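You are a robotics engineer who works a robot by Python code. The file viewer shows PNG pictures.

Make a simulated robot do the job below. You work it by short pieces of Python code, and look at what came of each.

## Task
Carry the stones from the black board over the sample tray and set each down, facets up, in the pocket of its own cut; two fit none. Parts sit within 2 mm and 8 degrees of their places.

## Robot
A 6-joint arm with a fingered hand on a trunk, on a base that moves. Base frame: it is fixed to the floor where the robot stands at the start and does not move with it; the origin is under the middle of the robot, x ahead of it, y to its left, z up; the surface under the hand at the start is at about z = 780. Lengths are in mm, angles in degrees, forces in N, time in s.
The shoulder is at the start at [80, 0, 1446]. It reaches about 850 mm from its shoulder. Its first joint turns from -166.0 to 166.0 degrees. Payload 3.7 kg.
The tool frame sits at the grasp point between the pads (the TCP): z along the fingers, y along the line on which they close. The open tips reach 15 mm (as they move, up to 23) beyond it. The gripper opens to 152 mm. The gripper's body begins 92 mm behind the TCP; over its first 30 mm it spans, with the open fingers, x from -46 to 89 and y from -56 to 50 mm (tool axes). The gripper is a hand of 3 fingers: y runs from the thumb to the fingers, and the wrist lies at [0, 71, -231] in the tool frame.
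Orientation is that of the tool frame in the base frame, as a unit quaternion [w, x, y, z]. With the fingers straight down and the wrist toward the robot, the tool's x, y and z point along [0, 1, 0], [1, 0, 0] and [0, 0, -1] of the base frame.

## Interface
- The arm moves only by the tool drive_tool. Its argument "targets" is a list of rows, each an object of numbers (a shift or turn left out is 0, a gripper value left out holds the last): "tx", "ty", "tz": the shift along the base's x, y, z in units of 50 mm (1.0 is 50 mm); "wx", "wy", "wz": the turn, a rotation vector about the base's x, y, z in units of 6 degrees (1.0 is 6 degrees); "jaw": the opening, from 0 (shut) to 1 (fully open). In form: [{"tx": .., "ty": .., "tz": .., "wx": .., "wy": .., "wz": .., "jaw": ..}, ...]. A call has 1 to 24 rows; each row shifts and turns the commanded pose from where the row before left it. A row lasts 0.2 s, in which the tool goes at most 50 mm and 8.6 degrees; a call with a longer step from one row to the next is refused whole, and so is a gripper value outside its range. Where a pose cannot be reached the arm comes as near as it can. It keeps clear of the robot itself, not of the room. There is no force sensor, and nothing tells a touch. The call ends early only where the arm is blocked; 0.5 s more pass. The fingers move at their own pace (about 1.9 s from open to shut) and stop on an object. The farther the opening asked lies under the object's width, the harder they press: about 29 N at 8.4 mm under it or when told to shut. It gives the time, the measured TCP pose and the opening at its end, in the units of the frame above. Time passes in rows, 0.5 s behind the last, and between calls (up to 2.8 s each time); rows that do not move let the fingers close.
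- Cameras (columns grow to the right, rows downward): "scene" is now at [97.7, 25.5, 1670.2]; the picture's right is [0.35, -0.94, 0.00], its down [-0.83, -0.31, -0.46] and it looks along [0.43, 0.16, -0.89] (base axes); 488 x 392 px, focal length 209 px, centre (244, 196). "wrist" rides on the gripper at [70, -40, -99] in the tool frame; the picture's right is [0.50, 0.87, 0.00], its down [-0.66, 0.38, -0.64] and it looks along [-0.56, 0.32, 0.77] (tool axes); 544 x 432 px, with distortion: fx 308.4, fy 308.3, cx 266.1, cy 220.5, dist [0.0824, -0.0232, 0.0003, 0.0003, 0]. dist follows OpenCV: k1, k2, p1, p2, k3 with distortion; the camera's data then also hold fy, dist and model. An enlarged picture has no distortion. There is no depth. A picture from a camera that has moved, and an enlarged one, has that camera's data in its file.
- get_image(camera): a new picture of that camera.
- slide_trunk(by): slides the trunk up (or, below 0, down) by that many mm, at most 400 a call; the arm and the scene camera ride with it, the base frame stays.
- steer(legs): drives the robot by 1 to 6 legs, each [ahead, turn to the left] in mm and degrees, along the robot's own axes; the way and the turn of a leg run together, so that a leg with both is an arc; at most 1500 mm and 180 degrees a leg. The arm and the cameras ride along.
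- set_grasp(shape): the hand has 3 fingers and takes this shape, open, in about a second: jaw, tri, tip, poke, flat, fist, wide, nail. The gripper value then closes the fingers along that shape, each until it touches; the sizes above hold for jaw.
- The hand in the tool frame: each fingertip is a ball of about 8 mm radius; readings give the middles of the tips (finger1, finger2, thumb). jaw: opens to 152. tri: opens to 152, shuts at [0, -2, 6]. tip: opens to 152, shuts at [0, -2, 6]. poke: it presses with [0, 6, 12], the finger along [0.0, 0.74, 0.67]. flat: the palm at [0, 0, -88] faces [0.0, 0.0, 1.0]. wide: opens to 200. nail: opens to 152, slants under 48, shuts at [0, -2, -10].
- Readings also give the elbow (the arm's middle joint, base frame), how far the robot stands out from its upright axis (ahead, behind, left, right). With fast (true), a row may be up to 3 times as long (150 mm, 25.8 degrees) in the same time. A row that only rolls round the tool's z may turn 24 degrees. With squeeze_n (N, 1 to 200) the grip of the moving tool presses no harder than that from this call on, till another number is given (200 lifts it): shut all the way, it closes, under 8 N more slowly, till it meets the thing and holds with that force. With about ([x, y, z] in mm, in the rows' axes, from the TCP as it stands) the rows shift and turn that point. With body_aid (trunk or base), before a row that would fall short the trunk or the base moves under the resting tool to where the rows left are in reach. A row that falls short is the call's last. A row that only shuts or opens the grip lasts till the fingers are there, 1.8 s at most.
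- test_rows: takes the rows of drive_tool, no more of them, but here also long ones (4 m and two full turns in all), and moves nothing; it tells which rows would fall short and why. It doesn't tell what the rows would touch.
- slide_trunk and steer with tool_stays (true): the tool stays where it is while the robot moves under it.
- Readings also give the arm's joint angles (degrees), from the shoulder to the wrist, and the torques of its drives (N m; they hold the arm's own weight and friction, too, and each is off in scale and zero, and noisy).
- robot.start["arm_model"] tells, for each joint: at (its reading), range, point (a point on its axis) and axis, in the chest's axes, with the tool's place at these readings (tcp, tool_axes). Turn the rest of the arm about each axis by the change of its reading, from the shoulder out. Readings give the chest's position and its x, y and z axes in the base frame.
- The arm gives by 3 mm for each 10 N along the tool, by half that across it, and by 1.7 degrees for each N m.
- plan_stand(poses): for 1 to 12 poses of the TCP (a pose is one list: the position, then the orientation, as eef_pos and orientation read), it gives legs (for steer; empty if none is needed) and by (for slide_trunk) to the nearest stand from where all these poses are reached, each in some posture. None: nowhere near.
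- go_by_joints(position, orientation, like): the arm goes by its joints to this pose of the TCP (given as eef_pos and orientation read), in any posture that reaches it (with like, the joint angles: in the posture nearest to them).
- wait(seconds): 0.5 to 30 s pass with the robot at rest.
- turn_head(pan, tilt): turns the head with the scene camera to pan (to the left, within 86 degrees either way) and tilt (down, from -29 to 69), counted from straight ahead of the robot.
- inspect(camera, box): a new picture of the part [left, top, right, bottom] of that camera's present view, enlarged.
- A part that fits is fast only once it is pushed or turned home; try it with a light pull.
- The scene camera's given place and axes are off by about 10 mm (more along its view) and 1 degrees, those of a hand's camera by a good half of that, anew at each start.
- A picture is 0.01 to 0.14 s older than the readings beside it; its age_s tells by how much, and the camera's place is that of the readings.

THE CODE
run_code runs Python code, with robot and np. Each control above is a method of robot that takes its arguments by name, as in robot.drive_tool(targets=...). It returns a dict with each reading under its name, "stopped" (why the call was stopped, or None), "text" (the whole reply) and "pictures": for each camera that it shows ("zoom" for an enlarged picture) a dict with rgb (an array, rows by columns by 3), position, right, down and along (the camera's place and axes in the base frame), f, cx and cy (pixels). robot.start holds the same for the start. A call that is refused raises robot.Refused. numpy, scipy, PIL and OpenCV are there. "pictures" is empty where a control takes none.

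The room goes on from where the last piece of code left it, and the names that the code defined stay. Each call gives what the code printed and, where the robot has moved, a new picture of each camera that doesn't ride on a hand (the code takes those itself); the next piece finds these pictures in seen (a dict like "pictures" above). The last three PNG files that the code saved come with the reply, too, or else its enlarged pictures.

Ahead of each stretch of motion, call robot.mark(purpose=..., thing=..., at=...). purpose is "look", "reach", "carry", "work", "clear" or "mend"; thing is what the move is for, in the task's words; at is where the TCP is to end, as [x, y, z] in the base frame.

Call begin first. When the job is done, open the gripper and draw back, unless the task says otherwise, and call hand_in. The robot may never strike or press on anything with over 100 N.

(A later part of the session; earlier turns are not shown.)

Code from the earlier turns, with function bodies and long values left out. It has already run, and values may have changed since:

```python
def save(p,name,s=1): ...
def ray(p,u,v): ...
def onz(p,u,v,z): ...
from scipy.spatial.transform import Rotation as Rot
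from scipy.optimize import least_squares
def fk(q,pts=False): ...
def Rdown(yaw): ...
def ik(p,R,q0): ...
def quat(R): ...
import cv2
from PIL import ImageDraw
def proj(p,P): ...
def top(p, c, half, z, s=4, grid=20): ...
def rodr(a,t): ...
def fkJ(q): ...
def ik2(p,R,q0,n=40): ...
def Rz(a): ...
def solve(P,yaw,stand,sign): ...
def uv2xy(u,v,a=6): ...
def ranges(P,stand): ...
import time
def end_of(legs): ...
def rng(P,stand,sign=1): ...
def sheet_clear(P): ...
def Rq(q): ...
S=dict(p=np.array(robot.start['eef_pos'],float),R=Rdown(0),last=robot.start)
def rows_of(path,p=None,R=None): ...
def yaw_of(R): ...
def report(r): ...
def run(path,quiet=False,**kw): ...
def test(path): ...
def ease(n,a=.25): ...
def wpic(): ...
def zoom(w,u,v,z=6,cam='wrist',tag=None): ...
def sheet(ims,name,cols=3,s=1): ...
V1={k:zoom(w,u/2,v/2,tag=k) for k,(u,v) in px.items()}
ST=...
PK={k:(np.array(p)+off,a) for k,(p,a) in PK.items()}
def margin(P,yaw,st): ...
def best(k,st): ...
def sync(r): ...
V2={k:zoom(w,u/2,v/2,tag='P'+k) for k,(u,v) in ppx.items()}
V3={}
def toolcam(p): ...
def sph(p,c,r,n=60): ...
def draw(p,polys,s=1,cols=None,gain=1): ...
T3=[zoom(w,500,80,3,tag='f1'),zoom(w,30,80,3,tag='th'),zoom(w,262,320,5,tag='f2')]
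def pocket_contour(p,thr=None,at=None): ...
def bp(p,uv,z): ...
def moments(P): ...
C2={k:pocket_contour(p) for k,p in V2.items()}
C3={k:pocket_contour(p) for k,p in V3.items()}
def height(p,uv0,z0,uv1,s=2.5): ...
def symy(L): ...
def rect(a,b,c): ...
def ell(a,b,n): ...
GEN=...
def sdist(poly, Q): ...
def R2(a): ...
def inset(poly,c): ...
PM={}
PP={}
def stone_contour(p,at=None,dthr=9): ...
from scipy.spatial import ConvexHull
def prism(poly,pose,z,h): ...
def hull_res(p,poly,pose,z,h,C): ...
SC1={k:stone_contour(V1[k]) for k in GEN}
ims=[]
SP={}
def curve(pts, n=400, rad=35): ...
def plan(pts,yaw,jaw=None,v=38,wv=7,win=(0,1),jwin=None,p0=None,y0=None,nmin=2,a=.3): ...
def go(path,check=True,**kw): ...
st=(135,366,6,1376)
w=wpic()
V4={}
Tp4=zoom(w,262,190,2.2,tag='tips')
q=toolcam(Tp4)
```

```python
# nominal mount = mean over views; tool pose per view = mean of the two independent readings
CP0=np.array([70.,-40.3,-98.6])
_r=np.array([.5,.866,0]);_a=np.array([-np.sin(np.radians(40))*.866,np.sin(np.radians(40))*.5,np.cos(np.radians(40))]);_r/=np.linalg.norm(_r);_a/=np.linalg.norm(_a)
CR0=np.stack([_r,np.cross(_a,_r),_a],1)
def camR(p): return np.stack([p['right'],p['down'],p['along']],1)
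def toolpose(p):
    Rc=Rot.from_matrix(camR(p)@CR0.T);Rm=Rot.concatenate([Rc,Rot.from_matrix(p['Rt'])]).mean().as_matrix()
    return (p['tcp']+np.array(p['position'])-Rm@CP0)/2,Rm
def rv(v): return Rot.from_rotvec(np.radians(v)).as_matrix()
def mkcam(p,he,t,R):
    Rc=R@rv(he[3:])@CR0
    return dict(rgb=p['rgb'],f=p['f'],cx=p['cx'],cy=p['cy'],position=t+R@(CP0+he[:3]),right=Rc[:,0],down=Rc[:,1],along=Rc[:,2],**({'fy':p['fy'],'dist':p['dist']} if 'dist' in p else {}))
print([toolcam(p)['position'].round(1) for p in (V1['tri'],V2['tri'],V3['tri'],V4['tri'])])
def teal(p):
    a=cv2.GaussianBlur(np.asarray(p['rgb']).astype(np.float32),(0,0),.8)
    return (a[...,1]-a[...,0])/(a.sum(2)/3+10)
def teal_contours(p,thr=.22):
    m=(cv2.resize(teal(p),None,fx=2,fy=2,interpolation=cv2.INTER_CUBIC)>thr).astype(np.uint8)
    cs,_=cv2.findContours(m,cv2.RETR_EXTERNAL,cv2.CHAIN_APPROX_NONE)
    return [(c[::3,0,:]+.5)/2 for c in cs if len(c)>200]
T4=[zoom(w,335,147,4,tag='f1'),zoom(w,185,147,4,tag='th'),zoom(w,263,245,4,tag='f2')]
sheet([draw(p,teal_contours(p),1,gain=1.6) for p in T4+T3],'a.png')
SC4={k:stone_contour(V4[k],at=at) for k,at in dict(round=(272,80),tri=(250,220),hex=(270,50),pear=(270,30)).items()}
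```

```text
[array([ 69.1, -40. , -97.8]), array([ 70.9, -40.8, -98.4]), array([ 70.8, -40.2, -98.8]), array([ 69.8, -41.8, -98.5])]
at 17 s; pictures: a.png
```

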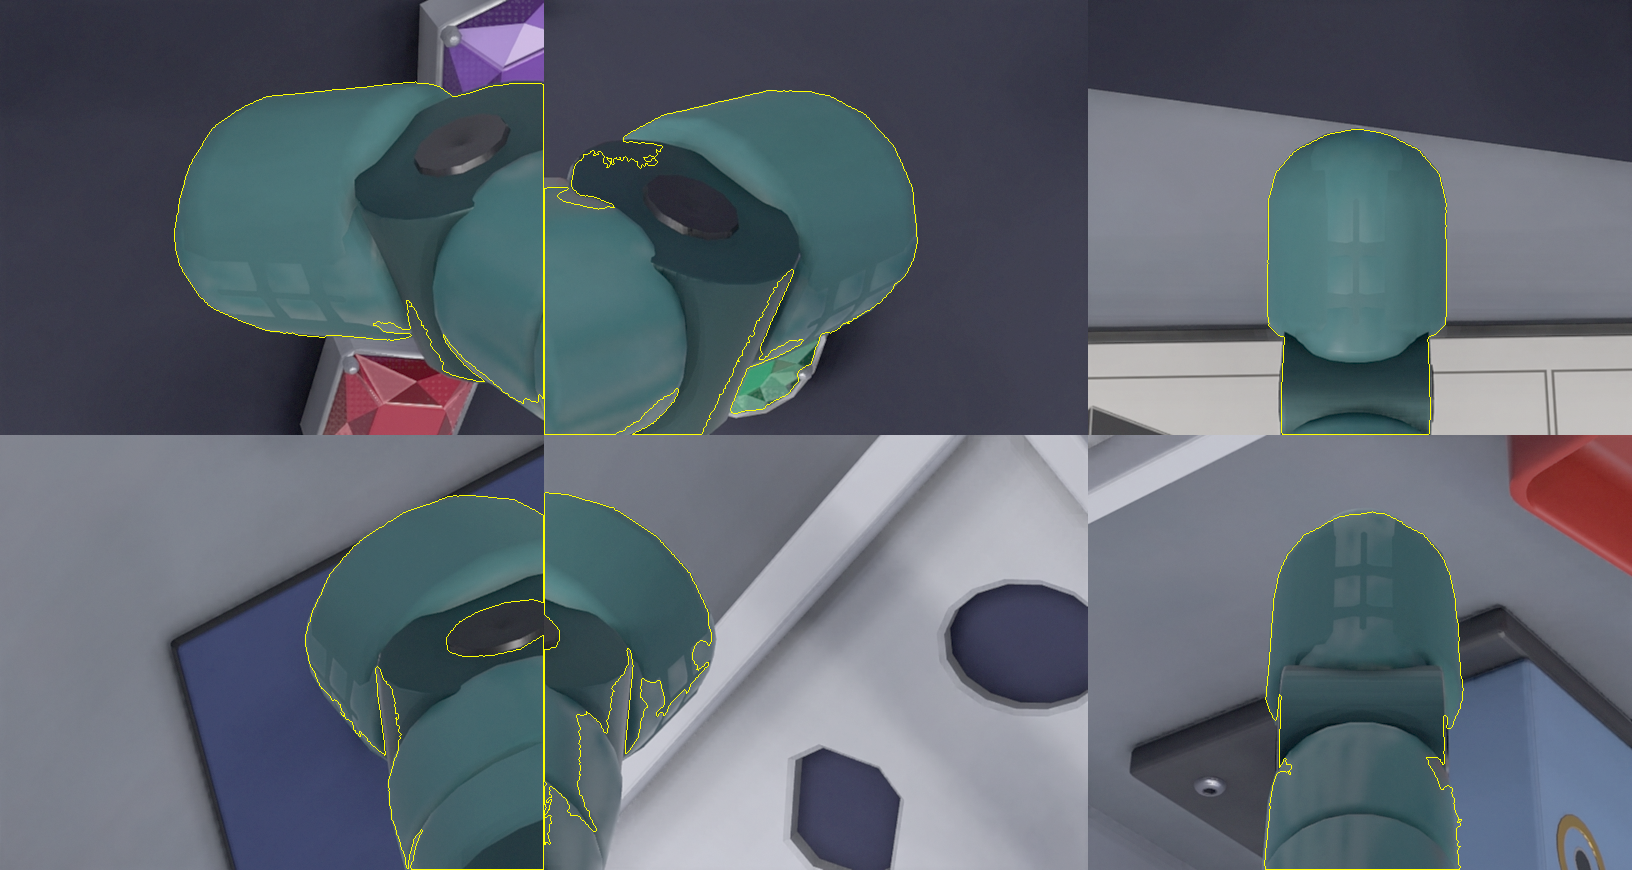

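```python
SM={k:inset(PM[k],.6) for k in PM}
PM['sq']=rect(11.1,11.1,1.85);SM['sq']=inset(PM['sq'],.6)
def inframe(p,C,m=3): H,W=p['rgb'].shape[:2];return C[(C[:,0]>m)&(C[:,0]<W-m)&(C[:,1]>m)&(C[:,1]<H-m)]
def sub(C,n=60): return C[np.linspace(0,len(C)-1,min(n,len(C))).astype(int)]
OBS=[] # (view id, picture, kind, name, contour)
for k in V2:
    if k in('sq',): continue
    OBS.append((2,V2[k],'P',k,sub(C2[k])))
    if k not in('hex','marq'): OBS.append((3,V3[k],'P',k,sub(C3[k])))
for k in('tri','hex','bag','oval','pear'): OBS.append((1,V1[k],'S',k,sub(SC1[k])))
for k in('tri','hex','pear'): OBS.append((4,V4[k],'S',k,sub(inframe(V4[k],SC4[k]))))
def bundle(OBS,he0=np.zeros(6),zfix=0.,verbose=True):
    views=sorted({o[0] for o in OBS});TP={v:toolpose([o[1] for o in OBS if o[0]==v][0]) for v in views}
    objs=sorted({(o[2],o[3]) for o in OBS})
    x0=np.r_[he0[[0,1,3,4,5]],B0['zt'],B0['zb'],np.zeros(6*len(views)),np.concatenate([(PP if a=='P' else SP)[k] for a,k in objs])]
    def unpack(x):
        he=np.r_[x[:2],zfix,x[2:5]];dv={v:x[7+6*i:13+6*i] for i,v in enumerate(views)};o=7+6*len(views)
        return he,x[5],x[6],dv,{ob:x[o+3*i:o+3*i+3] for i,ob in enumerate(objs)}
    def f(x):
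        he,zt,zb,dv,ps=unpack(x);res=[]
        for v,p,kind,k,C in OBS:
            t,R=TP[v];c=mkcam(p,he,t+dv[v][:3],rv(dv[v][3:])@R)
            if kind=='P':
                U=proj(c,prism(PM[k],ps['P',k],zt,0)[0]);e=sdist(U[ConvexHull(U).vertices],C)
            else: e=hull_res(c,SM[k],ps['S',k],zb,8,C)
            e=e/.7;res.append(np.sign(e)*np.sqrt(np.log1p(e*e))*.5)
        for v in views: res+= [dv[v][:3]/.38,dv[v][3:]/.06]
        for a,k in objs:
            if a=='P' and k not in('pear','round'): res.append(((ps['P',k][:2]-ps['P','round'][:2])@R2(ps['P','bag'][2]-90)-56*np.array(GRID[k]))/.05)
        res+=[he[:2]/10,he[3:]/1]
        return np.concatenate(res)
    s=least_squares(f,x0,x_scale='jac',max_nfev=60);he,zt,zb,dv,ps=unpack(s.x)
    sd=np.sqrt(np.diag(np.linalg.pinv(s.jac.T@s.jac)))
    if verbose:
        print('he',he.round(2),'sd',sd[:7].round(2),'zt %.2f zb %.2f cost %.1f'%(zt,zb,s.cost))
        for v in views: print(' view',v,dv[v].round(2))
        print({a+k:ps[a,k].round(2).tolist() for a,k in objs})
    return he,zt,zb,dv,ps
GRID=dict(oval=(-1,-1),emer=(0,-1),tri=(1,-1),bag=(-1,0),round=(0,0),marq=(1,0),pear=(-1,1),hex=(0,1),sq=(1,1))
B0=dict(zt=793.8,zb=784)
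# coarse start for the mount's horizontal offset from the triangle
def fit_stone(c,k,C,pose,zb,h=8):
    s=least_squares(lambda x:hull_res(c,SM[k],x,zb,h,C),pose,loss='soft_l1',f_scale=2)
    s=least_squares(lambda x:hull_res(c,SM[k],x,zb,h,C),s.x,loss='cauchy',f_scale=.7);return s.x,np.median(abs(s.fun))
(t1,R1),(t4,R4)=toolpose(V1['tri']),toolpose(V4['tri'])
a,_=fit_stone(mkcam(V1['tri'],np.zeros(6),t1,R1),'tri',SC1['tri'],SP['tri'],784);b,e=fit_stone(mkcam(V4['tri'],np.zeros(6),t4,R4),'tri',SC4['tri'],SP['tri']+[-5,6,0],784)
d=np.linalg.solve((R1-R4)[:2,:2],(b-a)[:2]);print(a,b,e,d)
for k in SP: SP[k][:2]+=R1[:2,:2]@d
for k in PP: PP[k][:2]+=Rdown(121)[:2,:2]@d
t0=time.time();he,zt,zb,dv,ps=bundle(OBS,np.r_[d,0,0,0,0]);print(time.time()-t0)
```

```text
[427.14009328  50.7263361   46.85676304] [422.44020656  57.29635704  46.73459353] 0.407513406519314 [-7.7591835   5.58472594]
he [-8.33  5.29  0.   -0.16 -0.28 -0.16] sd [0.58 1.72 0.06 0.07 0.5  0.35 0.35] zt 794.36 zb 786.55 cost 45.9
 view 1 [-0.01  0.01  0.16  0.05  0.   -0.04]
 view 2 [ 0.46 -0.12 -0.13 -0.04  0.   -0.04]
 view 3 [-0.46  0.12  0.13 -0.01  0.    0.04]
 view 4 [ 0.01 -0.01 -0.16 -0.   -0.01  0.04]
{'Pbag': [560.93, 492.8, 97.72], 'Pemer': [623.89, 444.82, 37.68], 'Phex': [608.89, 555.82, 37.87], 'Pmarq': [671.91, 507.83, 7.61], 'Poval': [568.45, 437.31, -22.26], 'Ppear': [553.85, 548.86, 52.74], 'Pround': [616.4, 500.31, 7.81], 'Ptri': [679.43, 452.34, 7.69], 'Sbag': [361.47, 110.36, 40.3], 'Shex': [404.3, 97.83, -10.95], 'Soval': [484.02, 97.34, -27.83], 'Spear': [391.73, 174.41, 30.47], 'Stri': [432.59, 60.27, 46.97]}
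17.790128231048584
at 17 s; pictures: none, as the robot has not moved
```

```python
def cap(p,sel):
    C=np.vstack(teal_contours(p));return C[sel(C)]
caps=[(T4[0],0,cap(T4[0],lambda C:(C[:,0]<250)&(C[:,1]<340))),(T4[1],2,cap(T4[1],lambda C:(C[:,0]>262)&(C[:,1]<290)&((C[:,0]>320)|(C[:,1]<150)))),(T4[2],1,cap(T4[2],lambda C:C[:,1]<195)),(T3[2],1,cap(T3[2],lambda C:C[:,1]<140))]
def tcam(p,he): return mkcam(p,he,np.zeros(3),np.eye(3))
def capres(p,he,c,R,C):
    q=tcam(p,he);d=np.outer((C[:,0]-q['cx'])/q['f'],q['right'])+np.outer((C[:,1]-q['cy'])/q['f'],q['down'])+q['along'];d/=np.linalg.norm(d,axis=1)[:,None]
    return np.linalg.norm(np.cross(c-q['position'],d),axis=1)-R
for free in (0,1):
    def f(x):
        h=he.copy();h[2]=x[0]
        if free:h[:2]=x[2:4]
        return np.concatenate([capres(p,h,p['tips'][i],x[1],sub(C,40)) for p,i,C in caps])
    s=least_squares(f,[4,10]+([-8,5] if free else []));print(s.x.round(2),np.std(s.fun).round(2),s.fun.reshape(4,-1).mean(1).round(2))
    h=he.copy();h[2]=s.x[0]
    if free:h[:2]=s.x[2:4]
    sheet([draw(p,[sph(tcam(p,h),p['tips'][i],s.x[1]),sph(tcam(p,h),p['tips'][i],8)],1,[(255,255,0),(255,0,0)],gain=1.6) for p,i,C in caps],'ab'[free]+'.png',2)
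for p,i,C in caps:
    s=least_squares(lambda x:capres(p,he,np.r_[x[:2],6],x[2],C),np.r_[p['tips'][i][:2],10]);print(p['tips'][i],s.x.round(2),np.std(s.fun).round(2))
```

```text
[0.13 9.55] 1.06 [ 0.58 -0.44 -0.27  0.13]
[  3.22   9.75 -10.12   7.36] 0.62 [ 0.05 -0.06 -0.52  0.54]
[28.3 14.9  6. ] [29.07 15.22 10.64] 0.21
[ -0.1 -31.8   6.5] [ -0.4  -35.57  11.11] 0.11
[-26.8  14.7   6. ] [-29.97  16.18  11.17] 0.11
[-73.1  42.3   6.1] [-75.78  42.66  10.78] 0.1
at 17 s; pictures: a.png, b.png
```

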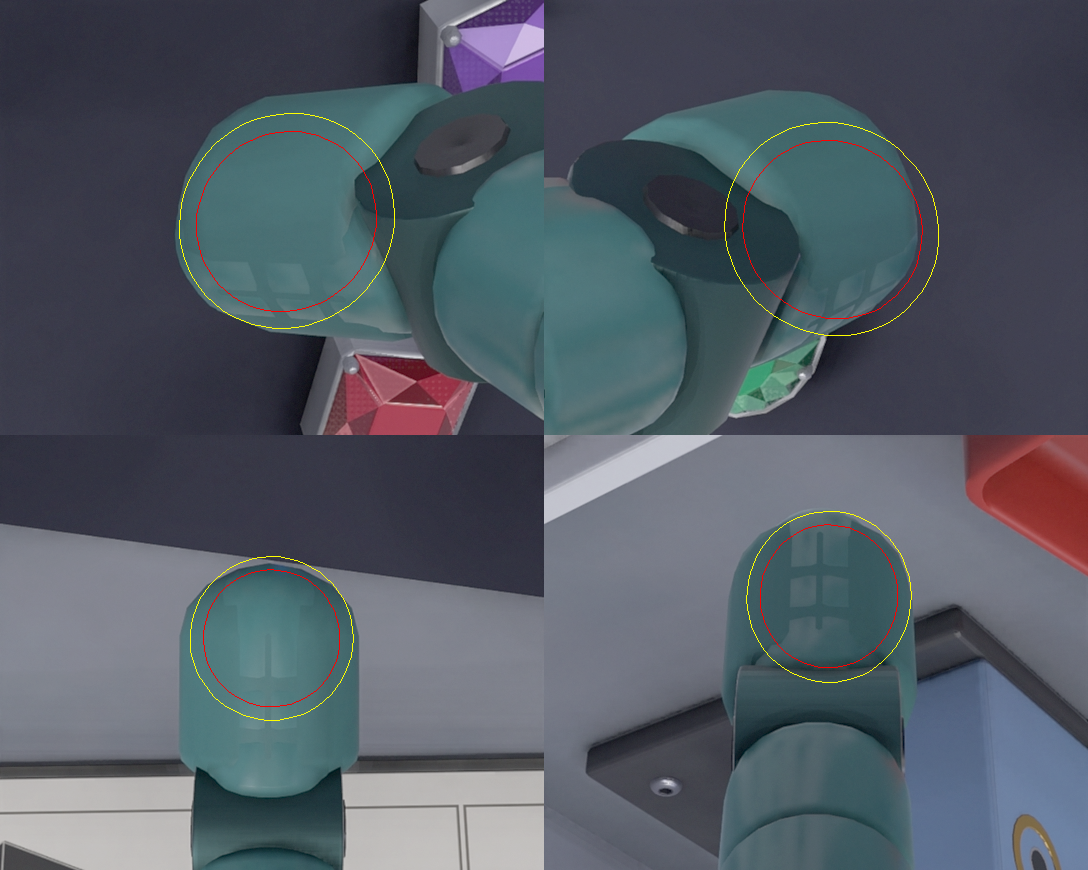

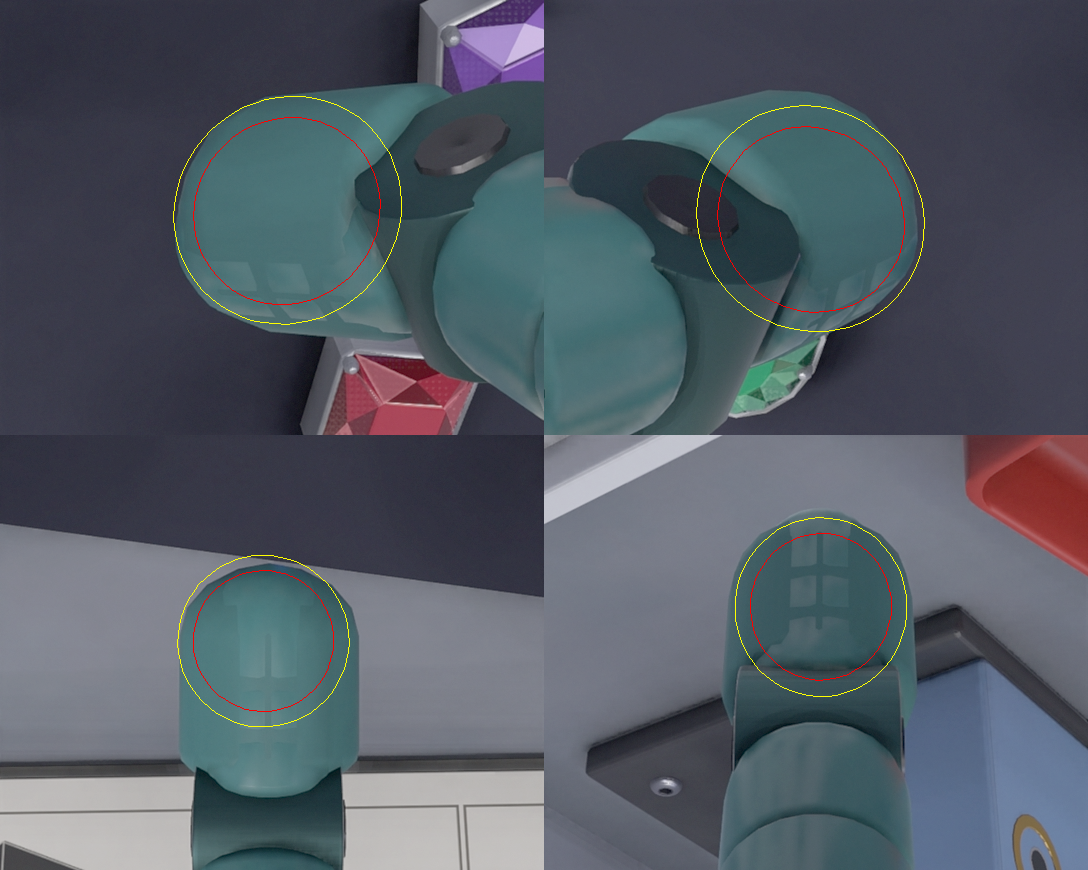

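```python
he[:2]+=np.array([.5,.866])*.9   # lateral offset: centre of the three tips
def cam(p): return mkcam(p,he,*toolpose(p))
ZB,ZT=zb,zt
for k in GEN:
    if ('P',k) in ps: PP[k]=ps['P',k]+np.r_[Rdown(121)[:2,:2]@(np.array([.5,.866])*.9),0]
PP['sq']=np.r_[PP['round'][:2]+R2(7.7)@[56,56],52.7]
for k in GEN:
    SP[k],e=fit_stone(cam(V1[k]),k,SC1[k],SP[k],ZB);print(k,SP[k].round(2),round(e,2))
c=cam(V4['round']);C=inframe(V4['round'],SC4['round']);P0=onz(c,272,70,ZB+8)
SP['round']=min((fit_stone(c,'round',C,np.r_[P0[:2],a],ZB) for a in(-6,0,7)),key=lambda t:t[1])[0];print('round',SP['round'])
print('pear',fit_stone(cam(V4['pear']),'pear',inframe(V4['pear'],SC4['pear']),SP['pear'],ZB))
SM['pent']=ell(13.5,13.5,5);SM['loz']=np.array([[17,0],[0,12],[-17,0],[0,-12.]])
SP['pent']=np.r_[onz(cam(V1['pent']),272,228,ZB+8)[:2],180];SP['loz']=np.r_[onz(cam(V1['loz']),275,225,ZB+8)[:2],105]
ONB=set(SP)
def pdist(poly,pose,Q):
    Q=(np.atleast_2d(Q)-pose[:2])@R2(pose[2]);a=poly;b=np.roll(poly,-1,0);e=b-a
    t=np.clip(((Q[:,None]-a)*e).sum(2)/(e*e).sum(1),0,1);d=np.linalg.norm(Q[:,None]-a-t[...,None]*e,axis=2).min(1)
    return np.where(sdist(poly,Q)<0,-d,d)
def tipsxy(c,yaw,r): a=np.radians(yaw+np.array([60,-60,180]));return np.array(c)+r*np.stack([np.cos(a),np.sin(a)],1)
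def nclear(k,c,yaw,w):
    T=tipsxy(c,yaw,w/2+8+3);return {j:round(pdist(SM[j],SP[j],T).min()-11,1) for j in ONB if j!=k and np.linalg.norm(SP[j][:2]-c)<70}
for yaw in range(50,120,10): print(yaw,nclear('round',SP['round'][:2],yaw,33),round(margin(SP['round'],yaw,st)))
```

```text
oval [483.2   97.72 -27.86] 0.45
emer [377.35 251.77  27.  ] 0.86
tri [431.83  60.66  47.01] 0.16
bag [360.72 110.64  40.29] 0.18
round [460.05 159.98  17.3 ] 0.28
marq [421.21 280.74   6.17] 1.65
pear [390.88 174.58  30.33] 0.44
hex [403.52  98.16 -10.97] 0.27
sq [4.8662e+02 2.1302e+02 1.6000e-01] 0.56
round [404.52675926 146.47083562   1.56620587]
pear (array([391.67560911, 175.44543742,  30.3103166 ]), np.float64(0.16580736208840108))
50 {'pear': np.float64(-15.5), 'hex': np.float64(8.0), 'bag': np.float64(3.5)} 10
60 {'pear': np.float64(-17.0), 'hex': np.float64(3.4), 'bag': np.float64(5.4)} 16
70 {'pear': np.float64(-15.1), 'hex': np.float64(-0.5), 'bag': np.float64(8.9)} 23
80 {'pear': np.float64(-10.6), 'hex': np.float64(-2.5), 'bag': np.float64(13.2)} 23
90 {'pear': np.float64(-5.9), 'hex': np.float64(-2.1), 'bag': np.float64(17.9)} 21
100 {'pear': np.float64(-1.1), 'hex': np.float64(-0.8), 'bag': np.float64(21.9)} 20
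110 {'pear': np.float64(3.6), 'hex': np.float64(1.3), 'bag': np.float64(17.1)} 18
at 17 s; pictures: none, as the robot has not moved
```

```python
OFF=np.array([-.7,-.4,1.0])  # measured minus commanded
robot.mark(purpose='reach',thing='round stone',at=[404.5,146.5,803])
r=go(plan([(410,147,838),np.array([404.5,146.5,822])-OFF],113,jaw=33/152,wv=8))
w=wpic();W5=w;save(w,'a.png',2)
def stamp(p):
    p=dict(p);L=S['last'];p['tcp']=np.array(L['eef_pos']);p['Rt']=Rq(L['orientation']);p['tips']=np.array(L['fingertips']);p['t']=L['t'];return p
def look(P,z=4,tag=None,w_=None):
    w_=stamp(w if w_ is None else w_);u,v=proj(cam(w_),P);return zoom(w_,u,v,z,tag=tag)
V5={k:look(np.r_[SP[k][:2],ZB+5],3.5,k) for k in('round','pear','pent','sq','emer','marq')}
ims=[]
for k,p in V5.items():
    b,t=prism(SM[k],SP[k],ZB,8);c=cam(p);ims.append(draw(p,[proj(c,b),proj(c,t)],1,gain=1.5))
sheet(ims,'b.png')
```

```text
t 18.6 pos [403.3, 146.8, 820.3] yaw 112.7 z-axis [-0.005  0.003 -1.   ] w 32.2 stopped None 
  q [51.1, -11.4, 0.0, 112.8, -15.6, -64.6, -155.8] tips [[20.5, 12.8, 6.2], [-21.0, 11.9, 5.6], [-0.4, -25.5, 5.7]] chest [135.4, 366.3, 1376.2]
  cmd [405.2 146.9 821. ] yaw 113.00 meas-cmd [-1.9 -0.1 -0.7]
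at 19 s; pictures: scene, a.png, b.png
```

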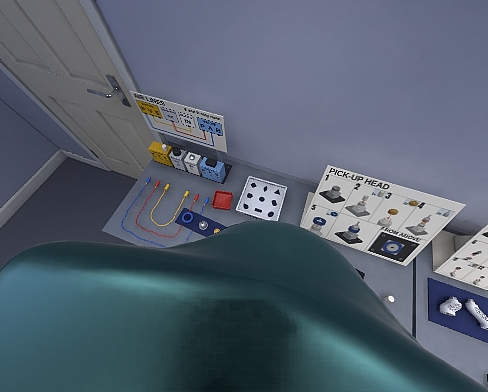

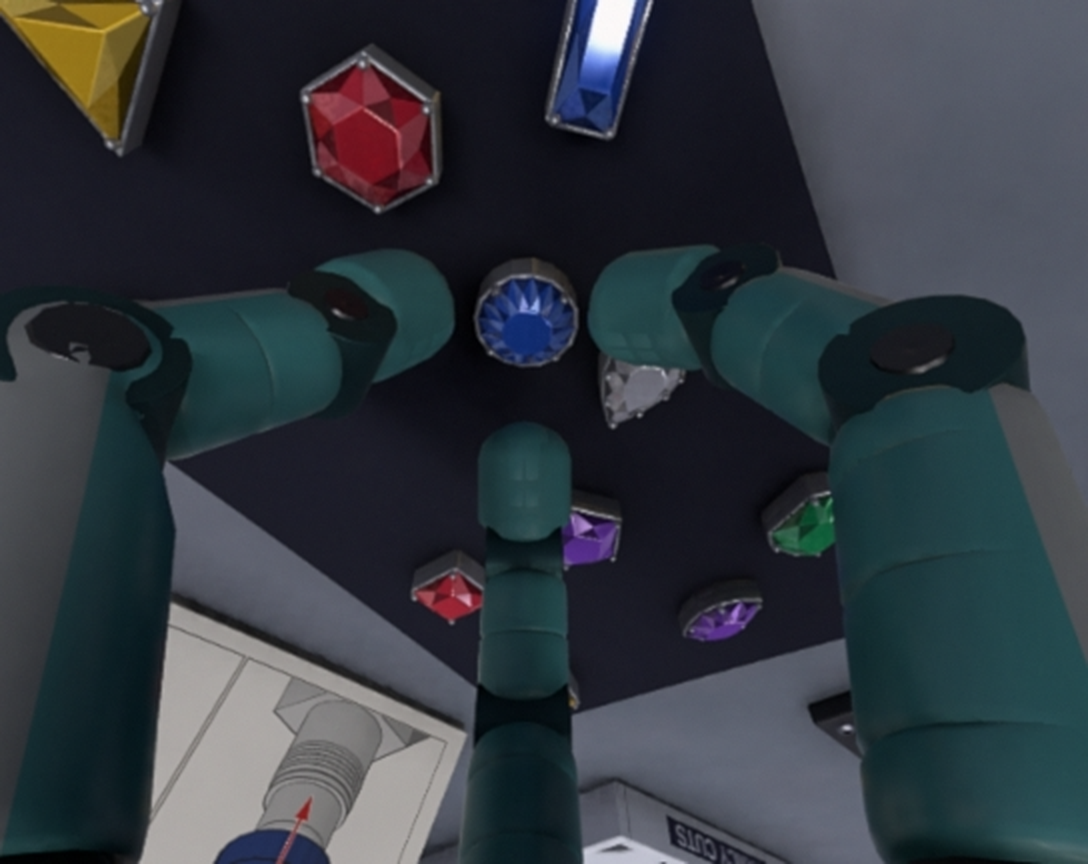

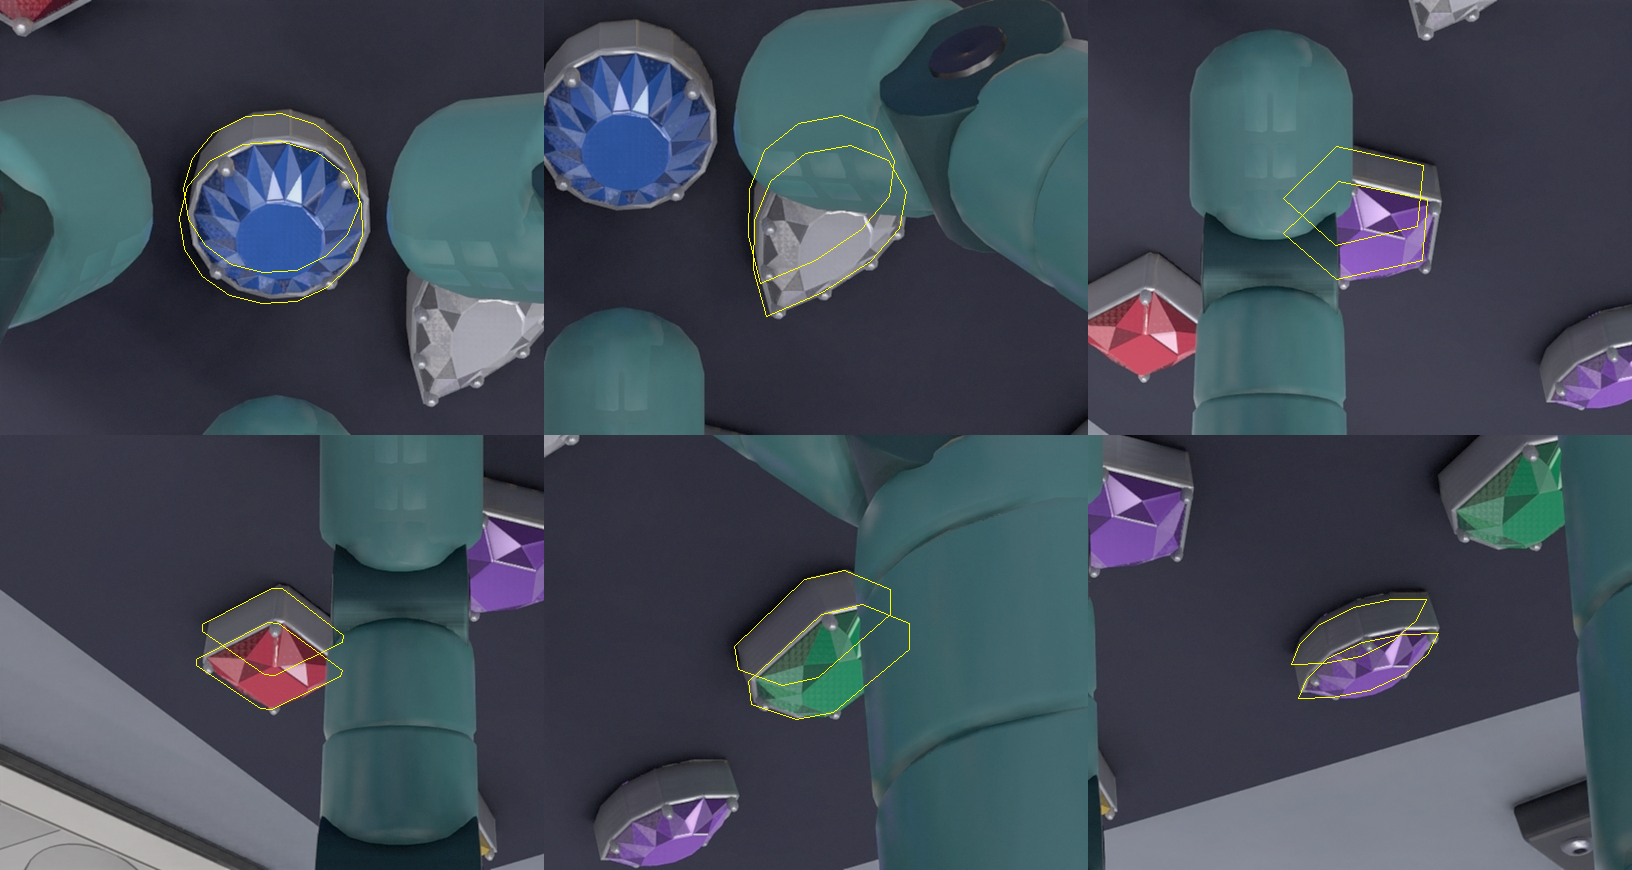

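```python
def fingermask(p):
    a=cv2.GaussianBlur(np.asarray(p['rgb']).astype(np.float32),(0,0),1.);R_,G_,B_=a[...,0],a[...,1],a[...,2];m=a.sum(2)/3+10
    k=((G_-R_)/m>.16)&(abs(G_-B_)<.42*(G_-R_))
    k=cv2.morphologyEx(k.astype(np.uint8),cv2.MORPH_OPEN,np.ones((9,9)));return cv2.dilate(k,np.ones((9,9)))>0
def edges_on(p,U,rng_,step=4,thr=2.2,mode='outer',sign=0):
    if '_a' not in p: p['_a']=cv2.GaussianBlur(np.asarray(p['rgb']).astype(np.float32),(0,0),.8);p['_m']=fingermask(p)
    a,m=p['_a'],p['_m'];H,W=m.shape;out=[];ts=np.arange(-rng_,rng_+.01,.5)
    for A,B in zip(U,np.roll(U,-1,0)):
        L=np.linalg.norm(B-A)
        if L<8: continue
        e=(B-A)/L;n=np.array([e[1],-e[0]])
        for s_ in np.arange(3.5,L-3,step):
            c=A+e*s_;Q=c+ts[:,None,None]*n+np.array([-2,-1,0,1,2.])[None,:,None]*e-.5
            if Q[...,0].min()<1 or Q[...,1].min()<1 or Q[...,0].max()>W-2 or Q[...,1].max()>H-2: continue
            if m[Q[:,2,1].round().astype(int),Q[:,2,0].round().astype(int)].any(): continue
            pr=cv2.remap(a,Q[...,0].astype(np.float32),Q[...,1].astype(np.float32),cv2.INTER_LINEAR).mean(1)
            d=pr[2:]-pr[:-2];g=np.linalg.norm(d,axis=1)/3**.5
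            if sign: g=np.maximum(0,sign*d.mean(1))
            pk=[i for i in range(1,len(g)-1) if g[i]>=g[i-1] and g[i]>g[i+1] and g[i]>max(thr,.12*g.max())]
            if not pk: continue
            i=pk[-1] if mode=='outer' else max(pk,key=lambda i:g[i])
            t=ts[i+1]+.5*.5*(g[i-1]-g[i+1])/(g[i-1]-2*g[i]+g[i+1]);out.append(c+t*n)
    return np.array(out).reshape(-1,2)
def hullU(c,poly,pose,z,h):
    b,t=prism(poly,pose,z,h);U=proj(c,np.vstack([b,t]) if h else b);return U[ConvexHull(U).vertices]
def track(p,c,kind,k,pose,z,freez=False,rngs=(16,8,4)):
    poly,h=(SM[k],8) if kind=='S' else (PM[k],0)
    x=np.r_[pose,z] if freez else np.array(pose,float);zz=(lambda x:x[3]) if freez else (lambda x:z)
    for r_ in rngs:
        C=edges_on(p,hullU(c,poly,x,zz(x),h),r_,**(dict(mode='max',sign=1,thr=6) if kind=='P' else {}))
        if len(C)<10: return x,C,99
        s=least_squares(lambda y:np.r_[sdist(hullU(c,poly,y,zz(y),h),C),(y-x)*.05],x,loss='cauchy',f_scale=max(.6,r_/6));x=s.x
    return x,C,float(np.median(abs(s.fun[:len(C)])))
def show(p,c,items,s=1,gain=1.4,pts=None):
    polys=[];cols=[]
    for kind,k,pose,z in items:
        if kind=='S': b,t=prism(SM[k],pose,z,8);polys+=[proj(c,b),proj(c,t)];cols+=[(255,255,0),(0,255,255)]
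        else: polys.append(proj(c,prism(PM[k],pose,z,0)[0]));cols.append((255,0,255))
    im=draw(p,polys,s,cols,gain);d=ImageDraw.Draw(im)
    if pts is not None:
        for u,v in pts*s: d.ellipse([u-1,v-1,u+1,v+1],fill=(255,0,0))
    return im
for k in('hex','bag','tri'): V5[k]=look(np.r_[SP[k][:2],ZB+5],3.0,k)
ims=[];E5={}
for k in('round','hex','bag','tri','marq','emer','sq','pear'):
    p=V5[k];c=cam(p);x,C,e=track(p,c,'S',k,SP[k],ZB);E5[k]=C;print(k,x.round(2),(x-SP[k]).round(2),len(C),round(e,2))
    if k in('round','hex'): print('  free z',track(p,c,'S',k,x,ZB,True)[0].round(2))
    ims.append(show(p,c,[('S',k,x,ZB)],pts=C));SP[k]=x
sheet(ims,'a.png')
```

```text
round [403.38 146.63   2.82] [-1.15  0.16  1.26] 128 0.81
  free z [403.73 147.15   1.5  785.16]
hex [402.99  99.58 -10.82] [-0.53  1.42  0.15] 171 0.61
  free z [403.22  99.59 -10.96 785.69]
bag [360.42 111.72  40.6 ] [-0.3   1.08  0.3 ] 113 0.33
tri [430.18  59.43  46.98] [-1.65 -1.23 -0.02] 118 0.11
marq [420.03 278.79   7.11] [-1.18 -1.95  0.94] 75 0.33
emer [376.82 251.64  26.7 ] [-0.53 -0.13 -0.3 ] 71 0.22
sq [ 4.8506e+02  2.1322e+02 -2.4000e-01] [-1.56  0.19 -0.4 ] 71 0.54
pear [390.32 174.99  30.42] [-0.56  0.4   0.08] 66 0.15
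at 19 s; pictures: a.png
```

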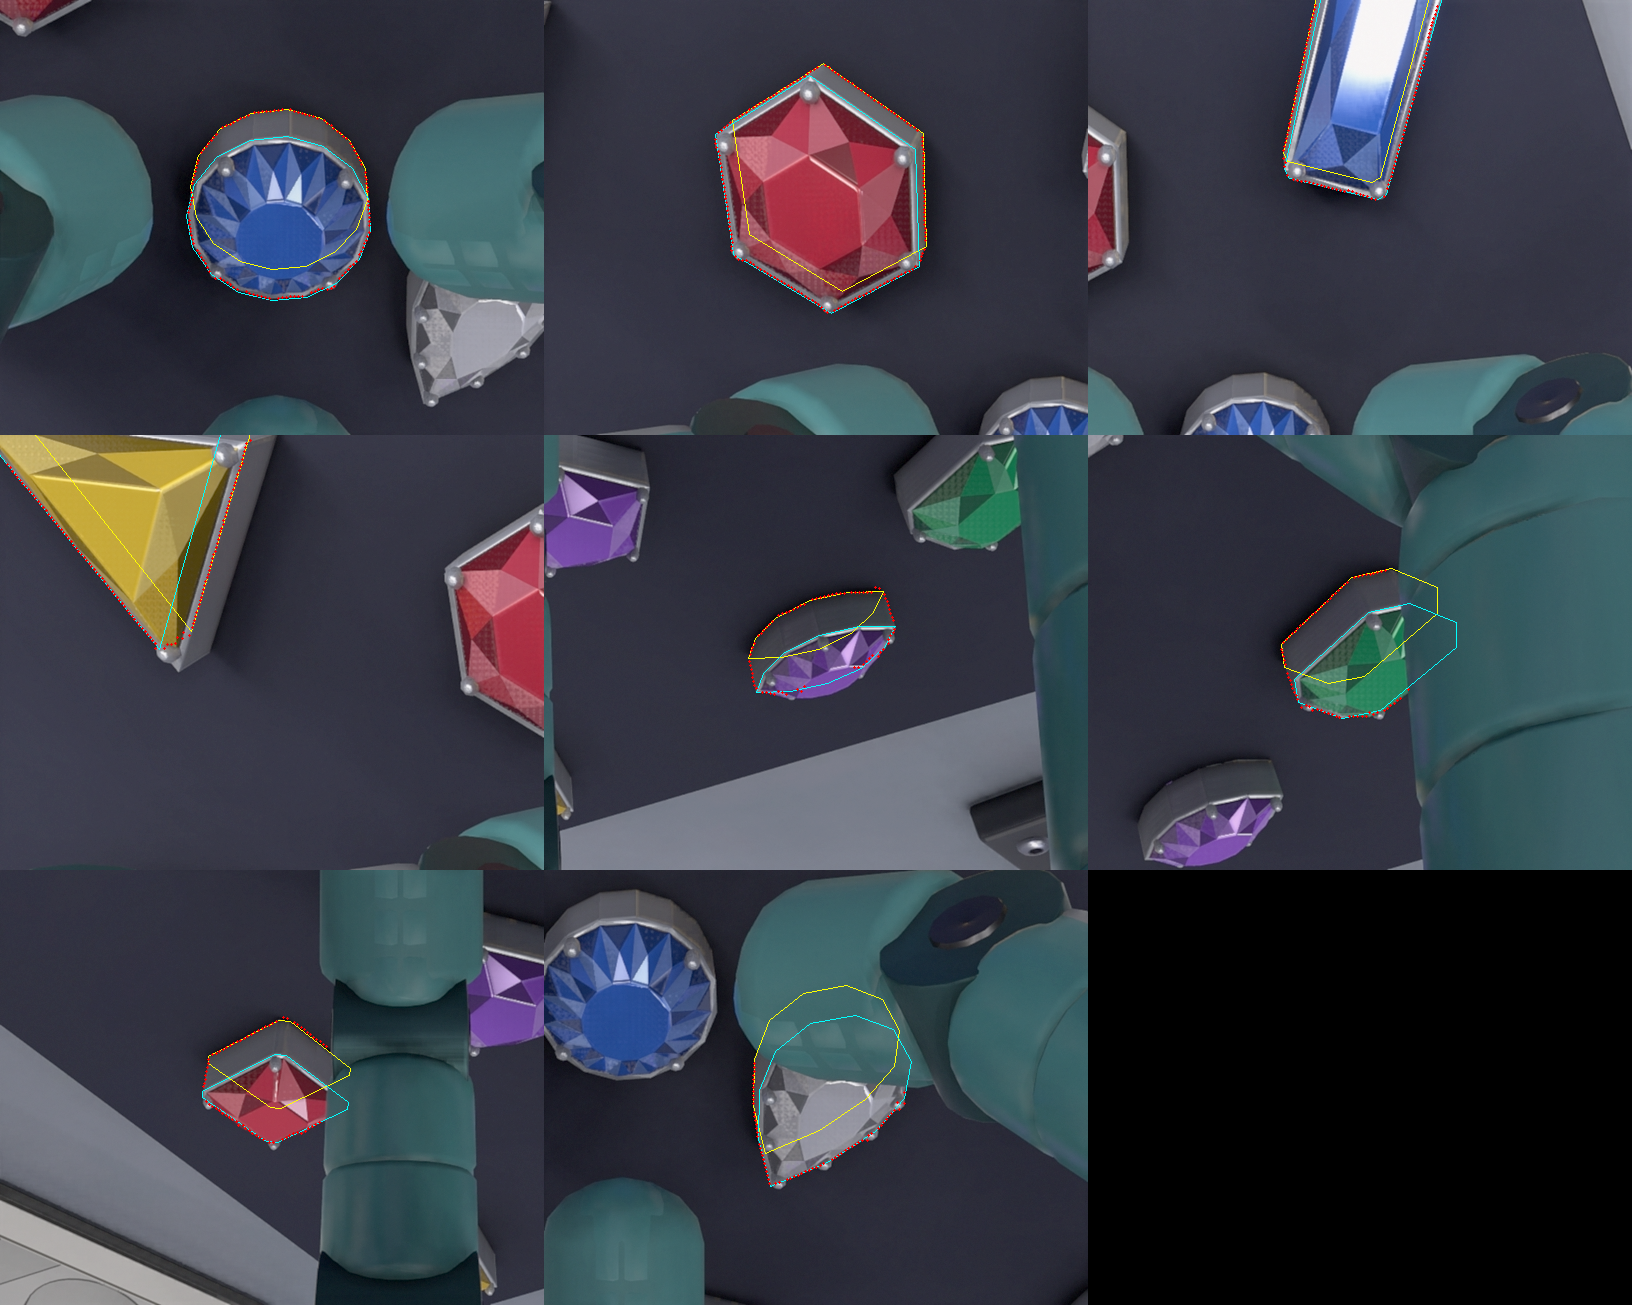

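```python
SP['tri']=np.array([431.3,61.5,47.]);SP['marq']=np.array([420.8,280.,9.])
OBS=[o for o in OBS if o[2]=='P']
def addobs(v,p,k,kind='S',z=None):
    x,C,e=track(p,cam(p),kind,k,(SP if kind=='S' else PP)[k],(ZB if kind=='S' else ZT) if z is None else z)
    print(v,k,x.round(2),len(C),round(e,2))
    if e<1: OBS.append((v,p,kind,k,sub(C,50)))
for k in('tri','hex','bag','oval','pear'): addobs(1,V1[k],k)
for k in('tri','hex','pear','round'): addobs(4,V4[k],k)
for k in('tri','hex','pear','round','bag'): addobs(5,V5[k],k)
B0=dict(zt=ZT,zb=ZB)
he_,zt,zb,dv,ps=bundle(OBS,he)
```

```text
1 tri [431.79  60.61  46.98] 174 0.03
1 hex [403.5   98.09 -10.92] 147 0.13
1 bag [360.79 110.54  40.4 ] 164 0.26
1 oval [483.01  97.59 -27.67] 118 0.36
1 pear [390.92 174.28  30.44] 115 0.15
4 tri [432.42  61.25  47.  ] 220 0.23
4 hex [404.13  98.91 -11.07] 112 0.13
4 pear [391.6  175.38  30.36] 71 0.08
4 round [404.45 146.48   1.37] 114 0.1
5 tri [430.84  62.29  46.96] 130 0.1
5 hex [402.99  99.58 -10.83] 171 0.61
5 pear [390.32 174.98  30.43] 66 0.16
5 round [403.37 146.63   2.9 ] 128 0.86
5 bag [360.42 111.72  40.6 ] 113 0.34
he [-7.95  4.89  0.   -0.17 -0.26 -0.33] sd [0.48 0.9  0.05 0.06 0.29 0.34 0.27] zt 794.32 zb 786.16 cost 44.4
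 view 1 [-0.02  0.64 -0.18  0.05 -0.01 -0.02]
 view 2 [ 0.47 -0.12 -0.13 -0.04 -0.   -0.04]
 view 3 [-0.47  0.12  0.13 -0.01 -0.01  0.04]
 view 4 [ 0.02  0.01 -0.64  0.03 -0.01  0.03]
 view 5 [ 0.   -0.66  0.82 -0.02 -0.   -0.02]
{'Pbag': [560.53, 492.46, 97.88], 'Pemer': [623.63, 444.66, 37.85], 'Phex': [608.31, 555.61, 38.03], 'Pmarq': [671.46, 507.81, 7.8], 'Poval': [568.21, 436.99, -22.1], 'Ppear': [553.29, 548.51, 52.91], 'Pround': [615.98, 500.13, 7.97], 'Ptri': [679.15, 452.34, 7.87], 'Sbag': [360.96, 110.35, 40.59], 'Shex': [403.78, 98.02, -10.86], 'Soval': [483.34, 97.72, -27.59], 'Spear': [391.01, 174.28, 30.51], 'Sround': [403.96, 145.49, 1.7], 'Stri': [432.16, 60.59, 47.12]}
at 19 s; pictures: none, as the robot has not moved
```

```python
he=he_;ZB,ZT=zb,zt
for (a,k),v in ps.items(): (PP if a=='P' else SP)[k]=v
PP['sq']=np.r_[PP['round'][:2]+R2(7.9)@[56,56],52.9]
p=V5['round'];t,R=toolpose(p);x,C,e=track(p,cam(p),'S','round',SP['round'],ZB-.8);print(t.round(2),x.round(2))
d=np.r_[x[:2]-t[:2],802.9-821.0];print(d)
r=go(plan([S['p']+d],113,v=7))
w=wpic();save(w,'a.png',2)
p=look(np.r_[SP['round'][:2],ZB+5],3.0,'round');c=cam(p);t,R=toolpose(p)
x,C,e=track(p,c,'S','round',SP['round'],ZB,True);print('tool',t.round(2),'stone',x.round(2),e)
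show(p,c,[('S','round',x,x[3])],2.4,pts=C).save('b.png');V6=p
```

```text
[403.93 146.69 820.41] [403.98 146.14   1.91]
[  0.04501778  -0.55166628 -18.1       ]
t 19.8 pos [404.0, 145.7, 801.4] yaw 112.6 z-axis [-0.005  0.003 -1.   ] w 32.2 stopped None 
  q [51.3, -11.5, 0.0, 109.0, -16.2, -60.8, -154.6] tips [[20.5, 12.8, 6.2], [-21.0, 11.9, 5.6], [-0.4, -25.5, 5.7]] chest [135.3, 366.3, 1376.2]
  cmd [405.25 146.35 802.9 ] yaw 113.00 meas-cmd [-1.25 -0.65 -1.5 ]
tool [403.28 145.88 802.12] stone [404.13 145.75   1.87 784.72] 0.10650344285863866
at 20 s; pictures: scene, a.png, b.png
```

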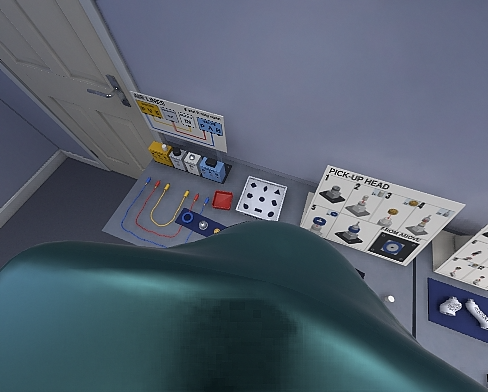

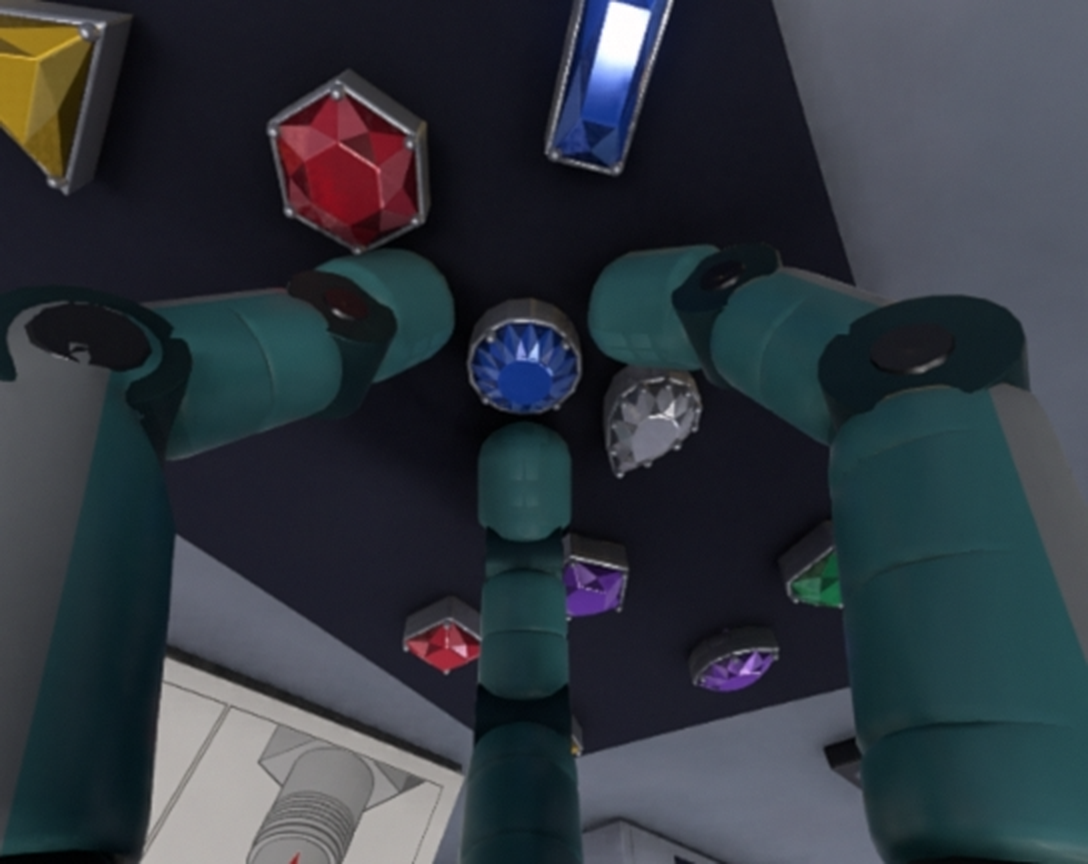

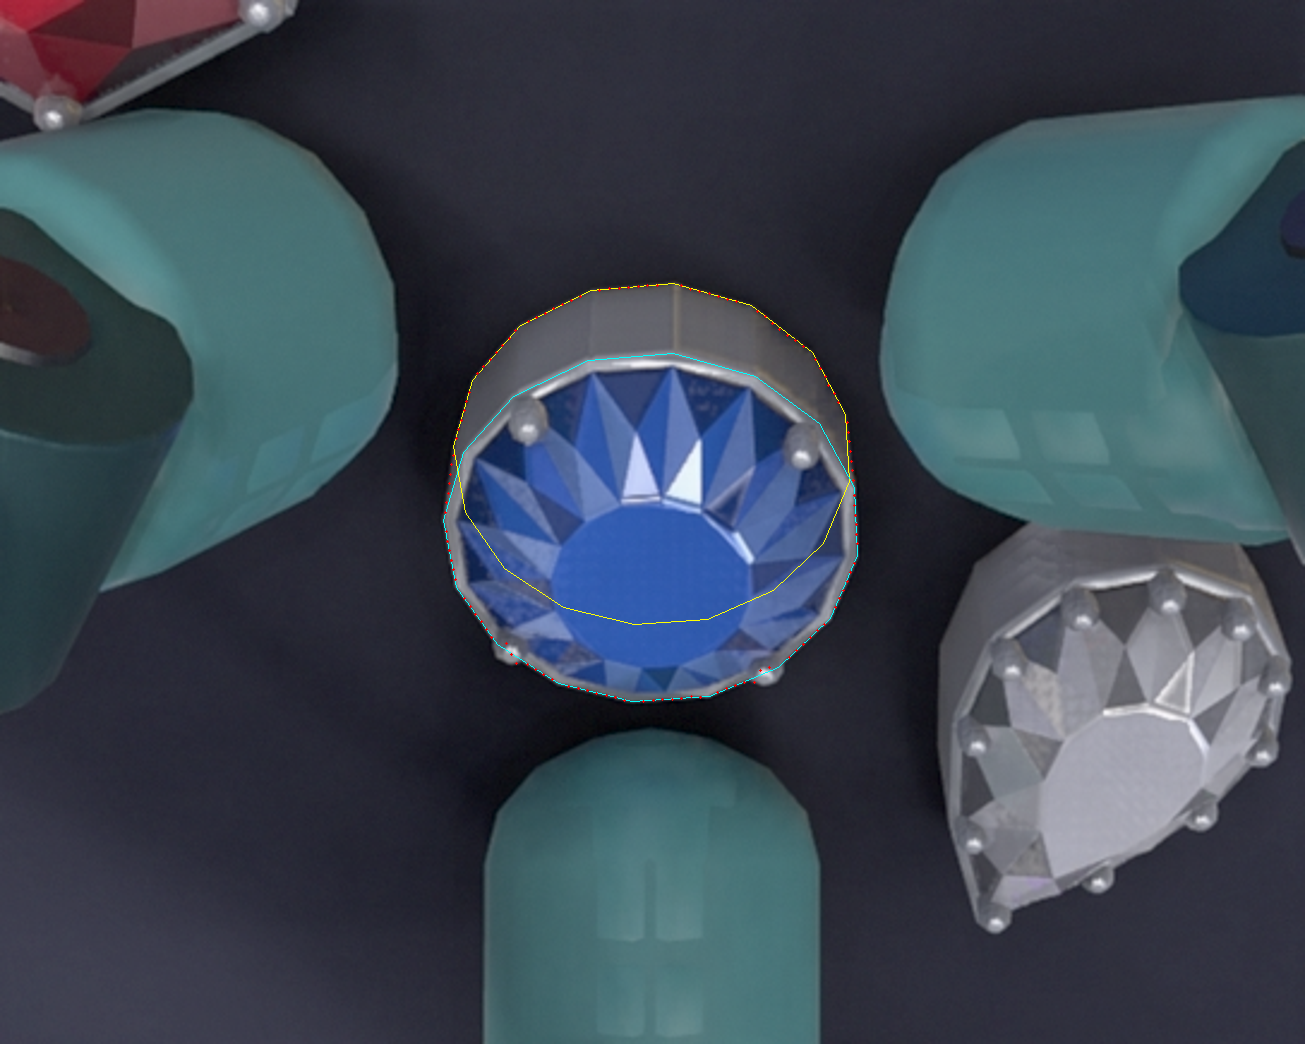

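```python
P=S['p']+[.3,0,-1.2];R=Rdown(113)
r=go([(P,R,None),(P,R,0.0),(P,R,0.0),(P,R,0.0)],squeeze_n=6);print(r['text'])
w=wpic()
p=look(np.r_[SP['round'][:2],ZB+5],3.0,'round');c=cam(p);t,R=toolpose(p)
x,C,e=track(p,c,'S','round',x[:3],x[3],True);print('tool',t.round(2),'stone',x.round(2),e)
show(p,c,[('S','round',x,x[3])],2.4,pts=C).save('b.png');V7=p
```

```text
t 21.3 pos [403.1, 146.9, 800.6] yaw 112.6 z-axis [-0.005  0.003 -1.   ] w 20.9 stopped None 
  q [51.3, -11.5, 0.0, 108.7, -16.2, -60.6, -154.5] tips [[14.9, 9.9, 5.8], [-15.4, 8.4, 6.1], [0.0, -17.8, 6.5]] chest [135.4, 366.3, 1376.2]
  cmd [405.55 146.35 801.7 ] yaw 113.00 meas-cmd [-2.45  0.55 -1.1 ]
t: 21.3
eef_pos: [403.1, 146.9, 800.6]
orientation: [-0.002, -0.196, 0.981, 0.002]
grip_width: 20.9
shape: jaw
fingertips: [[14.9, 9.9, 5.8], [-15.4, 8.4, 6.1], [0.0, -17.8, 6.5]]
joint angles: [51.3, -11.5, 0.0, 108.7, -16.2, -60.6, -154.5]
joint torques: [-0.7, 3.69, 0.13, 4.54, -0.34, 0.53, 0.0]
elbow: [192.7, 398.2, 1034.2]
joints allow a turn about the tool's z of: [90.0, -10.0]
trunk travel left (down, up): [-736.0, 104.0]
robot x, y, heading: [137.3, 364.2, 5.9]
stands out: [297.0, 268.0, 304.0, 330.0]
chest position: [135.4, 366.3, 1376.2]
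chest axes: [[0.9943, 0.1062, 0.0], [-0.1062, 0.9943, 0.0], [0.0, 0.0, 1.0]]
head pan, tilt: [20.7, 62.4]
tool [403.45 146.59 801.37] stone [403.77 145.76   1.52 785.21] 0.13081360880960347
at 21 s; pictures: scene, b.png
```

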